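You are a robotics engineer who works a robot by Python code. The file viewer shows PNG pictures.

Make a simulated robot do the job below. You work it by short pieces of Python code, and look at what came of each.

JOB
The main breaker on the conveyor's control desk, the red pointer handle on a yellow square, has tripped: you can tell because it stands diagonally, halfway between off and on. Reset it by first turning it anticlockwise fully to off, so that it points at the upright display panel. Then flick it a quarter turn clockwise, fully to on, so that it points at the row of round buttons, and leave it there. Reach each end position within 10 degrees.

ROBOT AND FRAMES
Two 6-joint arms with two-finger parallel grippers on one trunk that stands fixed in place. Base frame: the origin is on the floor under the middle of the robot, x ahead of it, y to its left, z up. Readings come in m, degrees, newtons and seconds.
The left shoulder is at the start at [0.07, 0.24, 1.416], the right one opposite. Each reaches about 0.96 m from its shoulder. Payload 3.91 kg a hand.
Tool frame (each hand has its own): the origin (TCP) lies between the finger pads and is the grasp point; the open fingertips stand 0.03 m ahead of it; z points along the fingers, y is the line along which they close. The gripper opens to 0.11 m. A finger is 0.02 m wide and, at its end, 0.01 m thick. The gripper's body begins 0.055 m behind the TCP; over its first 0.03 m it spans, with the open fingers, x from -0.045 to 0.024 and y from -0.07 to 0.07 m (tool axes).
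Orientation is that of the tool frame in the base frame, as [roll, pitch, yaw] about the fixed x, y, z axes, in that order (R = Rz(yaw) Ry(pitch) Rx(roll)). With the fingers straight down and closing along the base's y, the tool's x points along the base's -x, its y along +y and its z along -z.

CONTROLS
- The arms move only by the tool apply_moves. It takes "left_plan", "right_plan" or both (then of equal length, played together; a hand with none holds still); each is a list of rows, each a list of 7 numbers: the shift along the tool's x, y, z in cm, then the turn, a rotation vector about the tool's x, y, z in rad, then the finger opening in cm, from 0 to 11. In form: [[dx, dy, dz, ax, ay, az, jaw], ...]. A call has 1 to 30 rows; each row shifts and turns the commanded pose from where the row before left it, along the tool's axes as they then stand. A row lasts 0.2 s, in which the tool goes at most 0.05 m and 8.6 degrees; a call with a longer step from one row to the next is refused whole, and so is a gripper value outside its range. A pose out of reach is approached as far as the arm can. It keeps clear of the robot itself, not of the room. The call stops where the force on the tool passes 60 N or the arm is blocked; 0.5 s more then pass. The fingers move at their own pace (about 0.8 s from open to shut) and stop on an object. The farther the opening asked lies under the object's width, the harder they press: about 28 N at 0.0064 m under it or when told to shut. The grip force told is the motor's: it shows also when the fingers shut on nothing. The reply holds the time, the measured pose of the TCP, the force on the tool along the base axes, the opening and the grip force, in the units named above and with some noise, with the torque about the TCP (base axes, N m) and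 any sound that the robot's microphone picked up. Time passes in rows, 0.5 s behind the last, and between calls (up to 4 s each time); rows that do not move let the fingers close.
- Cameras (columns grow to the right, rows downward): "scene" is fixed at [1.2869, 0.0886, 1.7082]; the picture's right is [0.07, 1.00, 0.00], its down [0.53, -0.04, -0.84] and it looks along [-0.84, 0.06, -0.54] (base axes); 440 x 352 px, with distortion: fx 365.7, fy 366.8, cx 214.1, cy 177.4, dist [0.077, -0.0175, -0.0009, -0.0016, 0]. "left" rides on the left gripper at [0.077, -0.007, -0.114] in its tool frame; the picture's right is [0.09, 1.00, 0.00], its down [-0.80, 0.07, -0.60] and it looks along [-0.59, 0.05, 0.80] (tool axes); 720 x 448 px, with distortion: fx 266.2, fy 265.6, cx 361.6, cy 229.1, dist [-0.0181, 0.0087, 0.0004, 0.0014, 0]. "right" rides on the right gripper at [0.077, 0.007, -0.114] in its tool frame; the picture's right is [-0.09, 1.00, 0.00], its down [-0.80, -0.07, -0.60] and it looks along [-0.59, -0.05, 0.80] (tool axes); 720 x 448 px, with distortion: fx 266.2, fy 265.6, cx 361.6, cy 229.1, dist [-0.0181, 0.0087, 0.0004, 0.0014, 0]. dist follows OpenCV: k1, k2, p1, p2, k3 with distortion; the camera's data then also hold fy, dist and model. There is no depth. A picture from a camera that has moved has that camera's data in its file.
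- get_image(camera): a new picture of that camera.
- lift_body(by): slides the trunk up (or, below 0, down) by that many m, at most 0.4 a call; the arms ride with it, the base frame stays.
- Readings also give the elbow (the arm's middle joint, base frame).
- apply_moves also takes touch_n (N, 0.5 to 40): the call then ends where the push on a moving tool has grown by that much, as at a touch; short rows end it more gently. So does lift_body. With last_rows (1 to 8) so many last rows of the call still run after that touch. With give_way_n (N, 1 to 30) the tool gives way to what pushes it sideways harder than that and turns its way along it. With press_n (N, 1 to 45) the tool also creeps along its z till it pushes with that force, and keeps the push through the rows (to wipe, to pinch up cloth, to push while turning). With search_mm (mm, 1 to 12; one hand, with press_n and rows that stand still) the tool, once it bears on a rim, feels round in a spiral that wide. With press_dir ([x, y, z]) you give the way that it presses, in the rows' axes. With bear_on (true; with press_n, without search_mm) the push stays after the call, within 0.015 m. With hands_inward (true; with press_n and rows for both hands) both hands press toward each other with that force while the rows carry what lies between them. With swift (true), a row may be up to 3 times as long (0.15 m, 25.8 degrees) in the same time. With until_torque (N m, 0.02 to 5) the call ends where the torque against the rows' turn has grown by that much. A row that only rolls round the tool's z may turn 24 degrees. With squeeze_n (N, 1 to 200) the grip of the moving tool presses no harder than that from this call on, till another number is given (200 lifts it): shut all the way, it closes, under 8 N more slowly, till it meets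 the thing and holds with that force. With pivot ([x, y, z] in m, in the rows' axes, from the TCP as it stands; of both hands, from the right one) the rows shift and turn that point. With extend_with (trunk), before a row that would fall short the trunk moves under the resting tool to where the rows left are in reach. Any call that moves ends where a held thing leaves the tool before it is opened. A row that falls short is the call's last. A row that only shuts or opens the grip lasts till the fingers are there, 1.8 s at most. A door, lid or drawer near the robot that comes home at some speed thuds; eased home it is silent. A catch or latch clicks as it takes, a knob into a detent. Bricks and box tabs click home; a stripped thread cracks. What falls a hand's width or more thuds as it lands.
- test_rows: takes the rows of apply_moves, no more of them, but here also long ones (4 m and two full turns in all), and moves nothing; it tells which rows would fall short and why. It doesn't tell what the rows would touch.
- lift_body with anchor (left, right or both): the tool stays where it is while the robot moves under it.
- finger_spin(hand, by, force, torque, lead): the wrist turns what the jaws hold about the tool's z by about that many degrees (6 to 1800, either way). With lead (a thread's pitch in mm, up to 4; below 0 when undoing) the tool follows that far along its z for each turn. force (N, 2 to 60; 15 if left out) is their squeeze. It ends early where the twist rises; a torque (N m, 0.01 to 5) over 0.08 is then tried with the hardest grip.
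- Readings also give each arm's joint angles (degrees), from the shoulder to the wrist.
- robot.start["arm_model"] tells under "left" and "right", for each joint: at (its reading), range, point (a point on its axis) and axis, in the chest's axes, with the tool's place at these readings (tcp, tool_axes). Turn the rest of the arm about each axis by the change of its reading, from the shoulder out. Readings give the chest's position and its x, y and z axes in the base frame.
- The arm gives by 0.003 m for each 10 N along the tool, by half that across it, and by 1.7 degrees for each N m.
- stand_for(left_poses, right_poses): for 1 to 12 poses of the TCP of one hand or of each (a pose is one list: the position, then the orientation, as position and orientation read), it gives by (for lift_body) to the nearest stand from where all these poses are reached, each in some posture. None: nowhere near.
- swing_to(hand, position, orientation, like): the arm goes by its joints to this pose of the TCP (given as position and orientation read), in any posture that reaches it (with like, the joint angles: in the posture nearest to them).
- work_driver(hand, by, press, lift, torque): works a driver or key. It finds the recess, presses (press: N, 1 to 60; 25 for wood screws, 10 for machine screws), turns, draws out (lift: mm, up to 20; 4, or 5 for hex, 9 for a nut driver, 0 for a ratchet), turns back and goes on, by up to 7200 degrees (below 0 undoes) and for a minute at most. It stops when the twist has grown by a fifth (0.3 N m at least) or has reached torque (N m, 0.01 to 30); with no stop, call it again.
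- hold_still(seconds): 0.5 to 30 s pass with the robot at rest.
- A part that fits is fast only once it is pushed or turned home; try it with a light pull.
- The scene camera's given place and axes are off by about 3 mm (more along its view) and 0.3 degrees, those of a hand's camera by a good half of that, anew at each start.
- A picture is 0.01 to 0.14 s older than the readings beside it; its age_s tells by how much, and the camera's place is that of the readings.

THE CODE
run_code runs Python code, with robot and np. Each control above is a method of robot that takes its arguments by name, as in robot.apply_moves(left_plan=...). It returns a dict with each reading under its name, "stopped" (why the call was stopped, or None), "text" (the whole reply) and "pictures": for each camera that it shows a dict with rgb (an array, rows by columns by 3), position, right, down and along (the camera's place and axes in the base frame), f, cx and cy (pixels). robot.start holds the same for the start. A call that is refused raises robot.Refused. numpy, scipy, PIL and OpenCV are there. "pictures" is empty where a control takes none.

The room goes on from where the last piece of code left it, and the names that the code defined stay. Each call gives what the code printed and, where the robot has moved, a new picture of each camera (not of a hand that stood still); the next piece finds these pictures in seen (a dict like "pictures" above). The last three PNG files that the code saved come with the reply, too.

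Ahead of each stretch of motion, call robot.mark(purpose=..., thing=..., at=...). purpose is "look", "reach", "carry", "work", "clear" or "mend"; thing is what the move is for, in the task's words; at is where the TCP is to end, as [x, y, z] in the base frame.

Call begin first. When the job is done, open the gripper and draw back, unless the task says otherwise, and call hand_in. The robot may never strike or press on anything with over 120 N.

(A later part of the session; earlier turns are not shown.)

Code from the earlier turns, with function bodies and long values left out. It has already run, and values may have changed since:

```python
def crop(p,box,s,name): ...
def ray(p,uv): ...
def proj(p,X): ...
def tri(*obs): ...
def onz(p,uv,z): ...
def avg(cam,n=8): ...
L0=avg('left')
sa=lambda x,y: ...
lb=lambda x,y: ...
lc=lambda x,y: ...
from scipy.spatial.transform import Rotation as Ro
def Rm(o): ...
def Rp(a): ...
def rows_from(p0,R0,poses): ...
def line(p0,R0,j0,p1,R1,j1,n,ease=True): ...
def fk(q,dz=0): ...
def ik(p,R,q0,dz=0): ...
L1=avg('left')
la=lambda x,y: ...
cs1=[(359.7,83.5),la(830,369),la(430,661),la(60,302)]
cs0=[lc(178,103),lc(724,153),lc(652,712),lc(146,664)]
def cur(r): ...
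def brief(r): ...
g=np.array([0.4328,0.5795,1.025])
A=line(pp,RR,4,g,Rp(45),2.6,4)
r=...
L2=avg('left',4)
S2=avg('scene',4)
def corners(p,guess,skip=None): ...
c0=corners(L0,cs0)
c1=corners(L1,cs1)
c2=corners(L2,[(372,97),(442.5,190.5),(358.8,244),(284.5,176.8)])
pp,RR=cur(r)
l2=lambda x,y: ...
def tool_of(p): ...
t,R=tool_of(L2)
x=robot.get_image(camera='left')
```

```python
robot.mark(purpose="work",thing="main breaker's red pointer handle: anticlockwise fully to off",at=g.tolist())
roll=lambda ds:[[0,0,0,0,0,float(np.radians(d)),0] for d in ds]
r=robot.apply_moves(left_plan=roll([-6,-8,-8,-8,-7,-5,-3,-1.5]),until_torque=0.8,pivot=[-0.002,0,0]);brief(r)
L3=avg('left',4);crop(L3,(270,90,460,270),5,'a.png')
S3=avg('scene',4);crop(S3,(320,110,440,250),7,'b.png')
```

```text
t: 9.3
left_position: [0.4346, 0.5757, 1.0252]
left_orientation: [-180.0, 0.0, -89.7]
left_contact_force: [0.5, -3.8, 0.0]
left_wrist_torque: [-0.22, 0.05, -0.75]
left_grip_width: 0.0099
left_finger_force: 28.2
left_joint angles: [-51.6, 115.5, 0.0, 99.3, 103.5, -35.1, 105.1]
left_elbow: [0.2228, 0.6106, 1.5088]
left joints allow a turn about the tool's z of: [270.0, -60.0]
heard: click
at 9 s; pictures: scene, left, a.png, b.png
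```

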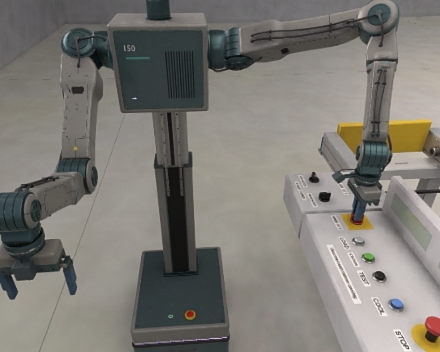

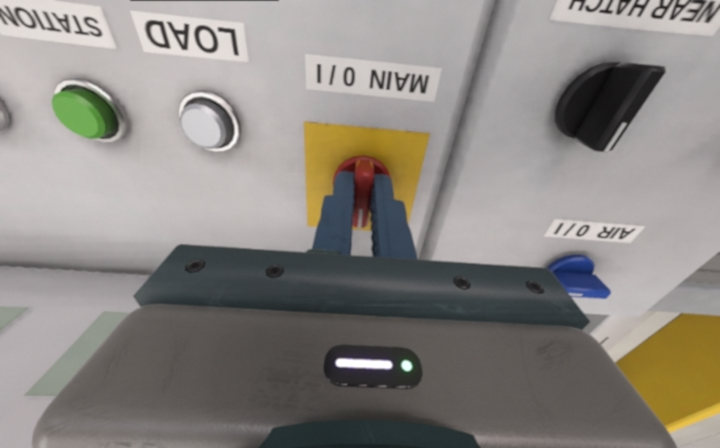

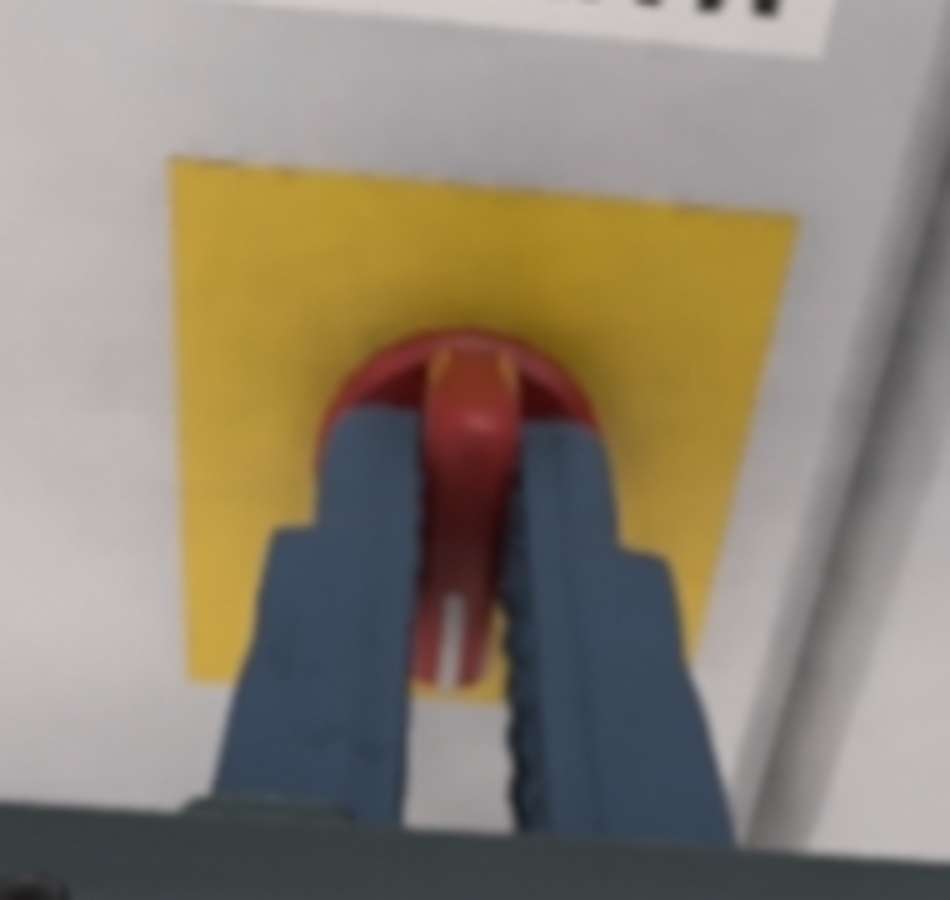

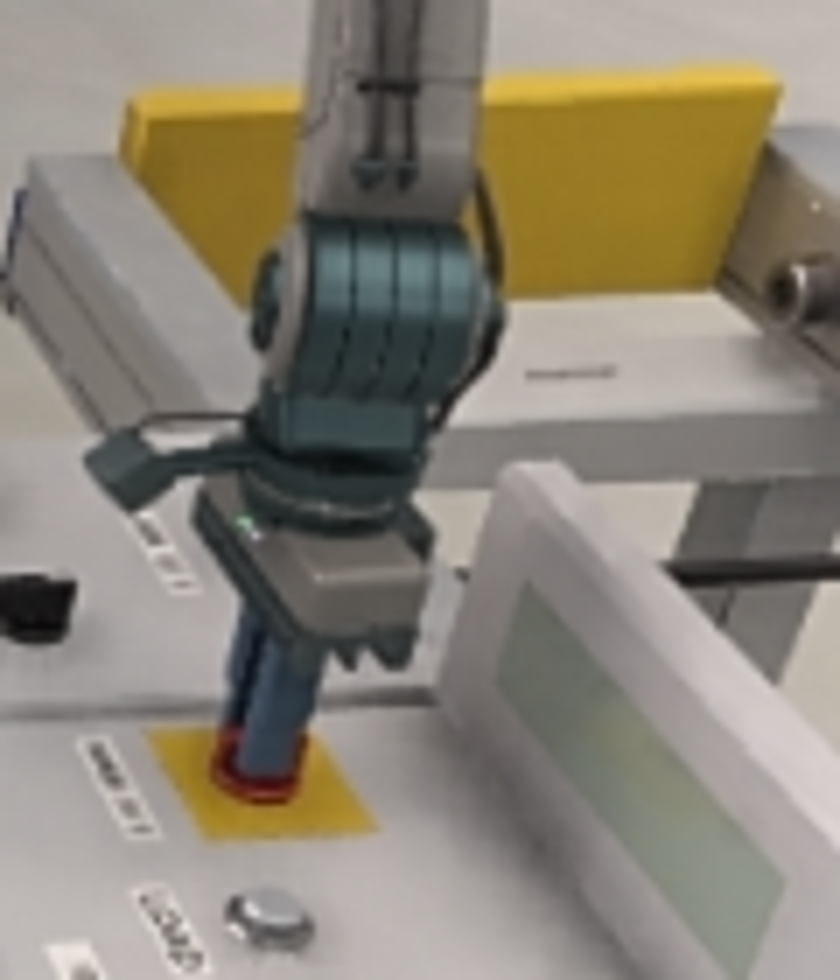

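```python
robot.mark(purpose="work",thing="main breaker's red pointer handle: quarter turn clockwise fully to on",at=g.tolist())
r=robot.apply_moves(left_plan=roll([15,21,21,18,10,4.5,2.3]),until_torque=1.8,pivot=[-0.0015,0,0]);brief(r)
L4=avg('left',4);crop(L4,(270,90,460,270),5,'a.png')
S4=avg('scene',4);crop(S4,(320,110,440,250),7,'b.png')
```

```text
t: 11.3
left_position: [0.4322, 0.5794, 1.0253]
left_orientation: [180.0, -0.1, -179.9]
left_contact_force: [-2.6, -0.7, -0.1]
left_wrist_torque: [0.16, 0.05, 0.13]
left_grip_width: 0.0099
left_finger_force: 27.9
left_joint angles: [-50.9, 114.4, 0.0, 99.4, 102.7, -36.0, 14.7]
left_elbow: [0.214, 0.6106, 1.5084]
left joints allow a turn about the tool's z of: [180.0, -150.0]
heard: click
at 11 s; pictures: scene, left, a.png, b.png
```

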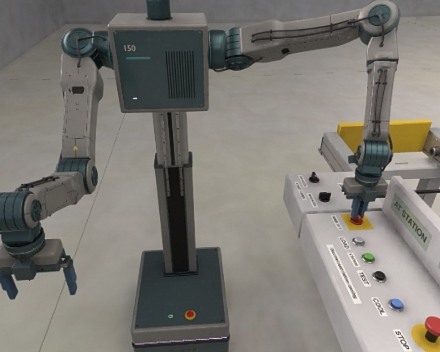

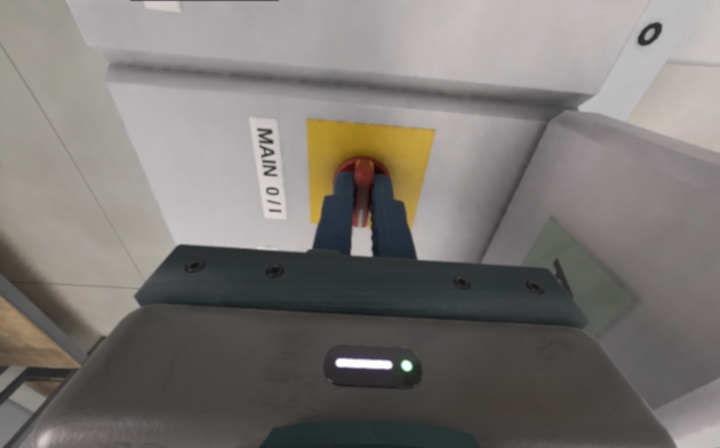

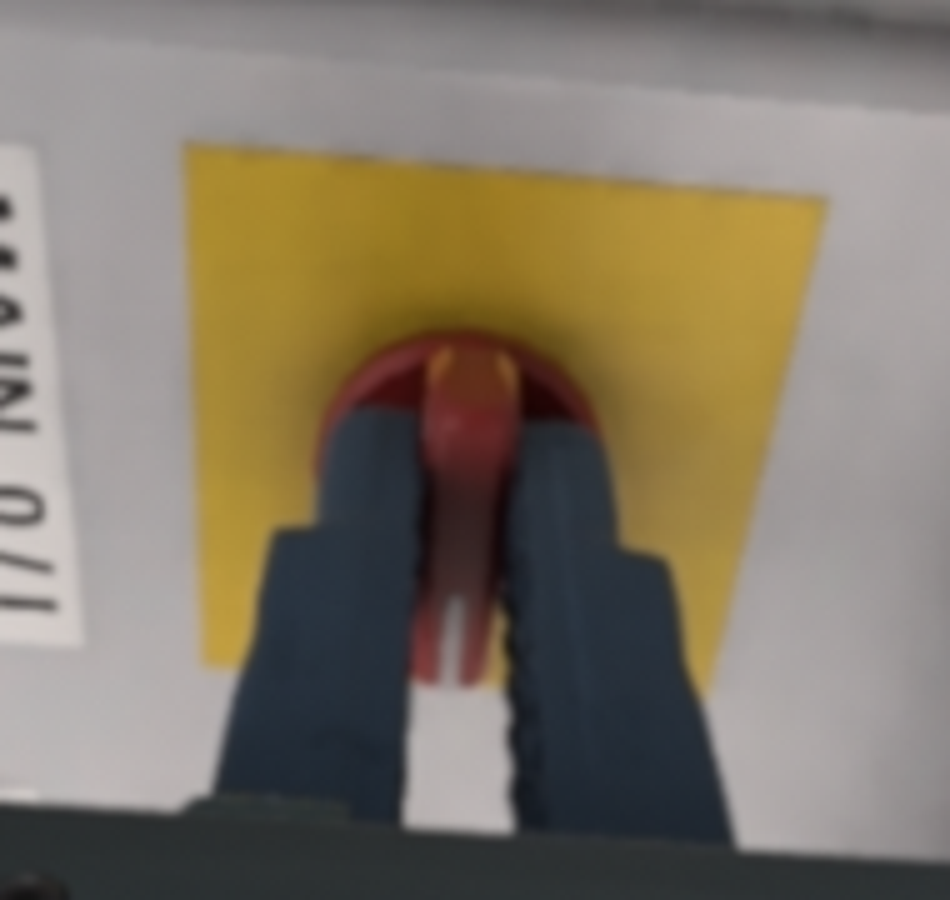

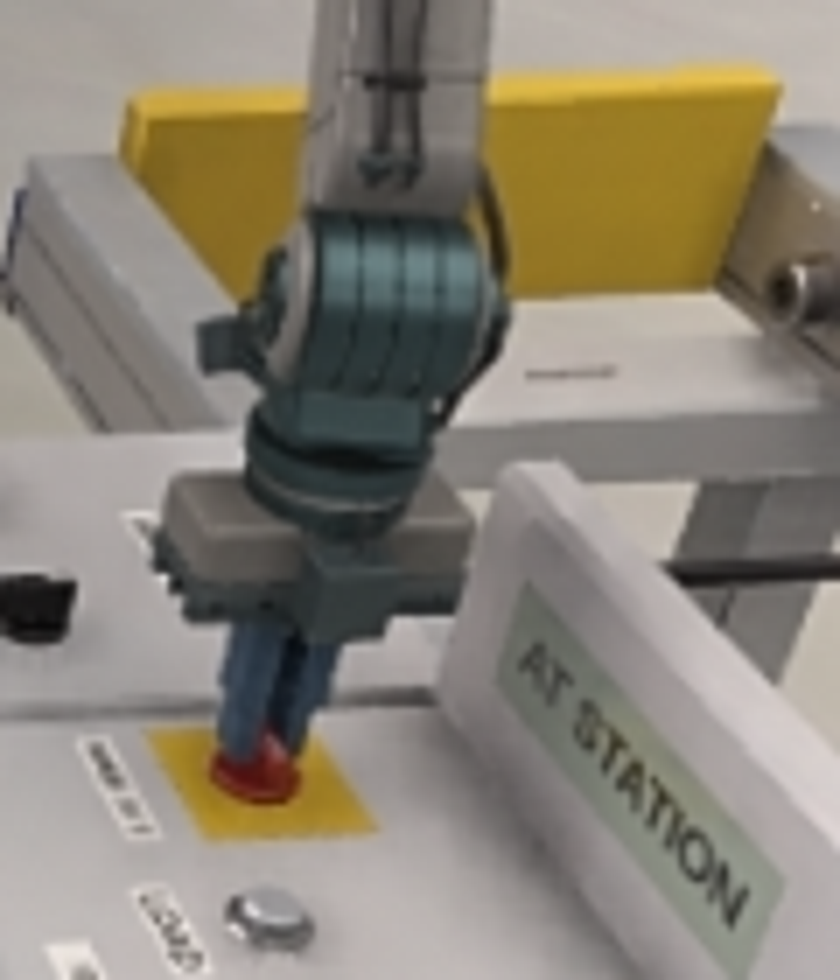

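```python
pp,RR=cur(r);end=np.array([0.462,0.574,1.19])
A=[]
for P,Q,j in line(pp,RR,4,end,RR,4,6):
    s=(P[2]-pp[2])/(end[2]-pp[2]);P=P.copy();P[:2]=pp[:2]+(end-pp)[:2]*s**1.3
    A.append((P,Q,4+4*s*s))
rows=[[0,0,0,0,0,0,4]]+rows_from(pp,RR,A)
t=robot.test_rows(left_plan=rows)['text'];print(t)
if 'every row' in t:
    robot.mark(purpose="clear",thing="main breaker's red pointer handle",at=end.tolist())
    r=robot.apply_moves(left_plan=rows);brief(r)
    L5=avg('left',4);crop(L5,(310,70,430,190),8,'a.png')
    S5=avg('scene',4);crop(S5,(280,150,440,352),5,'b.png')
```

```text
every row is in reach
t: 14.0
left_position: [0.4605, 0.5742, 1.1918]
left_orientation: [179.9, 0.1, 179.8]
left_contact_force: [0.8, 0.2, -0.4]
left_wrist_torque: [-0.01, -0.04, -0.01]
left_grip_width: 0.0801
left_finger_force: 0.1
left_joint angles: [-19.3, 106.4, 0.0, 103.3, 101.3, -67.2, 13.7]
left_elbow: [0.1278, 0.6298, 1.5186]
left joints allow a turn about the tool's z of: [180.0, -160.0]
at 14 s; pictures: scene, left, a.png, b.png
```

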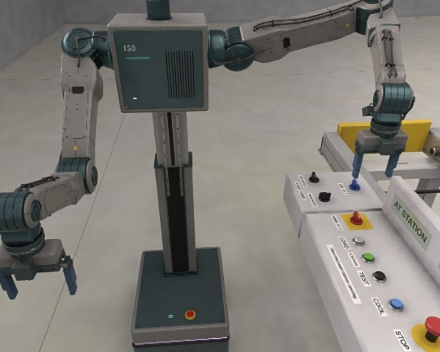

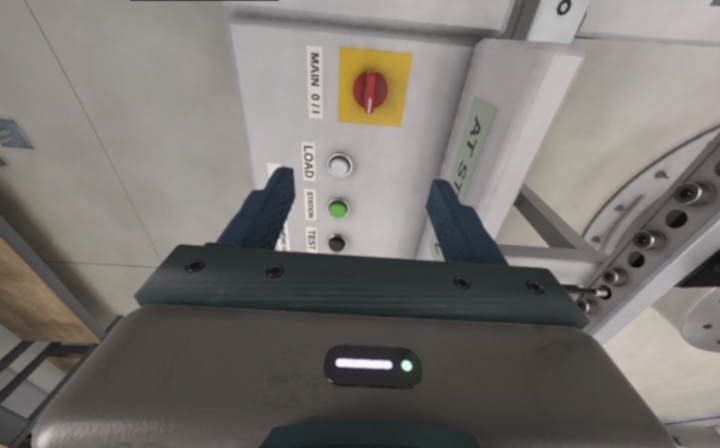

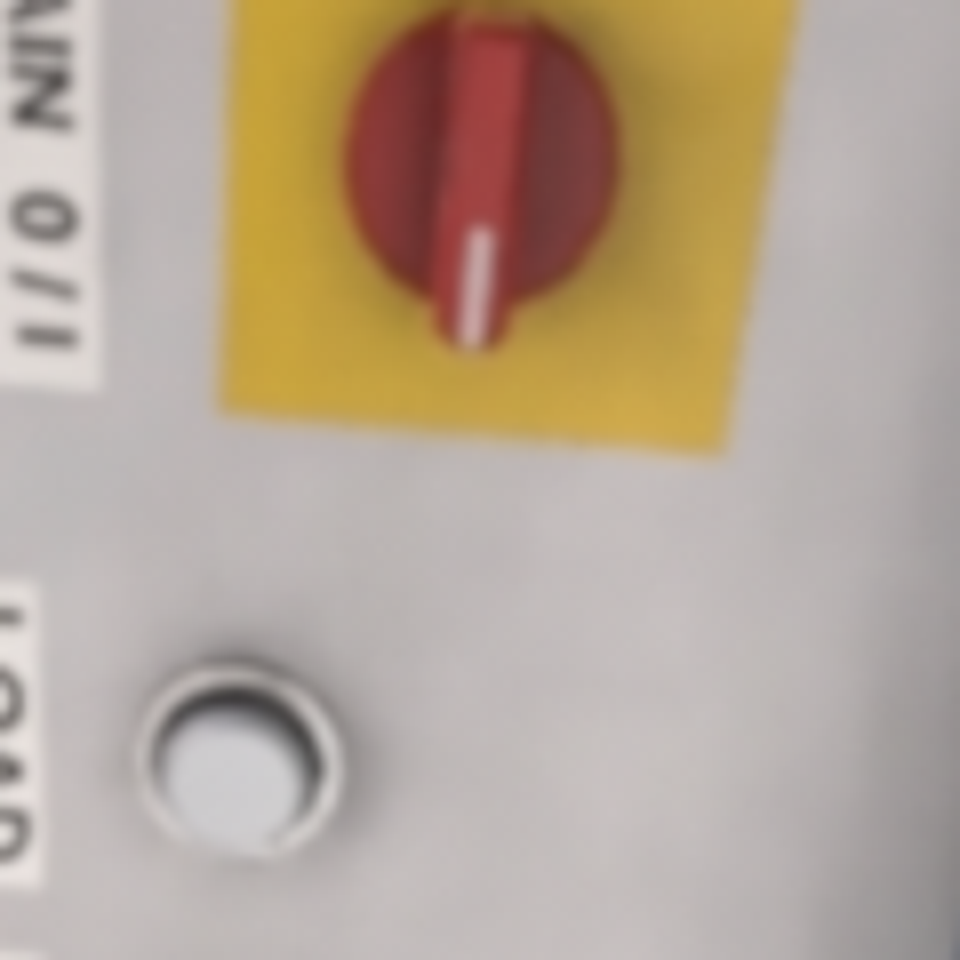

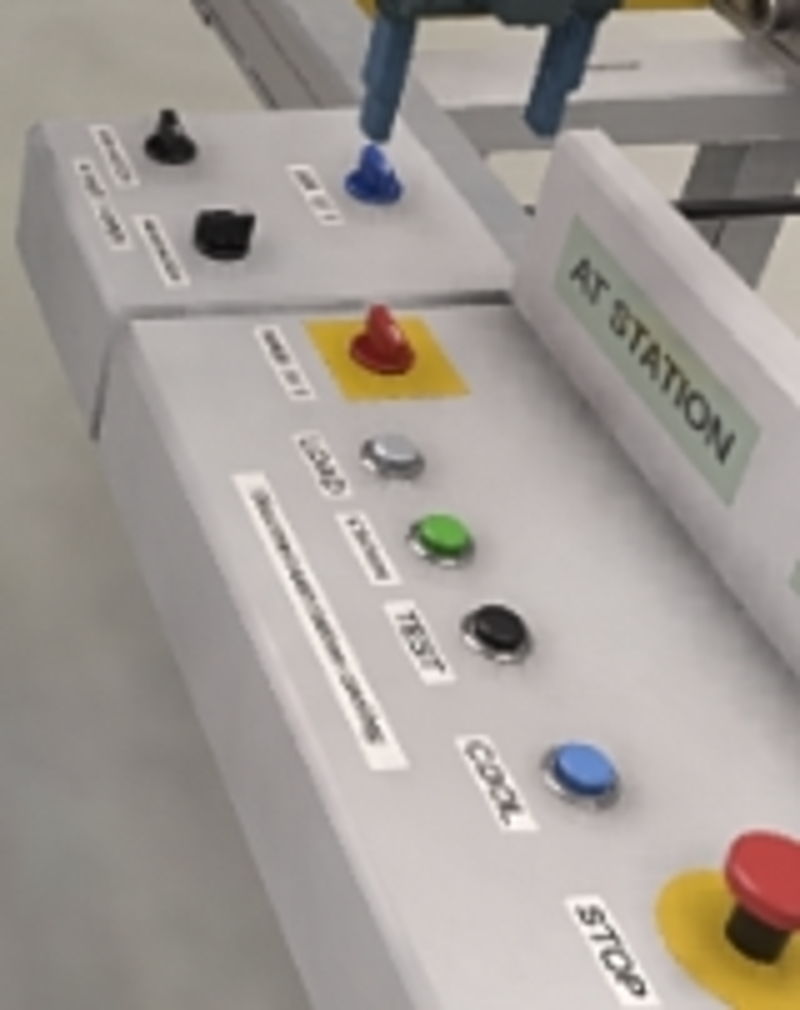

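```python
l5=lambda x,y:(310+x/8-.5,70+y/8-.5)
a=onz(L5,l5(470,350),1.01);b=onz(L5,l5(496,40),1.01)
print('on heading',np.degrees(np.arctan2(*(a-b)[1::-1])))
l3=lambda x,y:(270+x/5-.5,90+y/5-.5)
a=onz(L3,l3(449,686),1.01);b=onz(L3,l3(472,410),1.01)
print('off heading',np.degrees(np.arctan2(*(a-b)[1::-1])))
```

```text
on heading 0.8160451724830892
off heading 91.30352425581968
at 14 s; pictures: none, as the robot has not moved
```

Request:
hand_in()

```text
Handed in.
```

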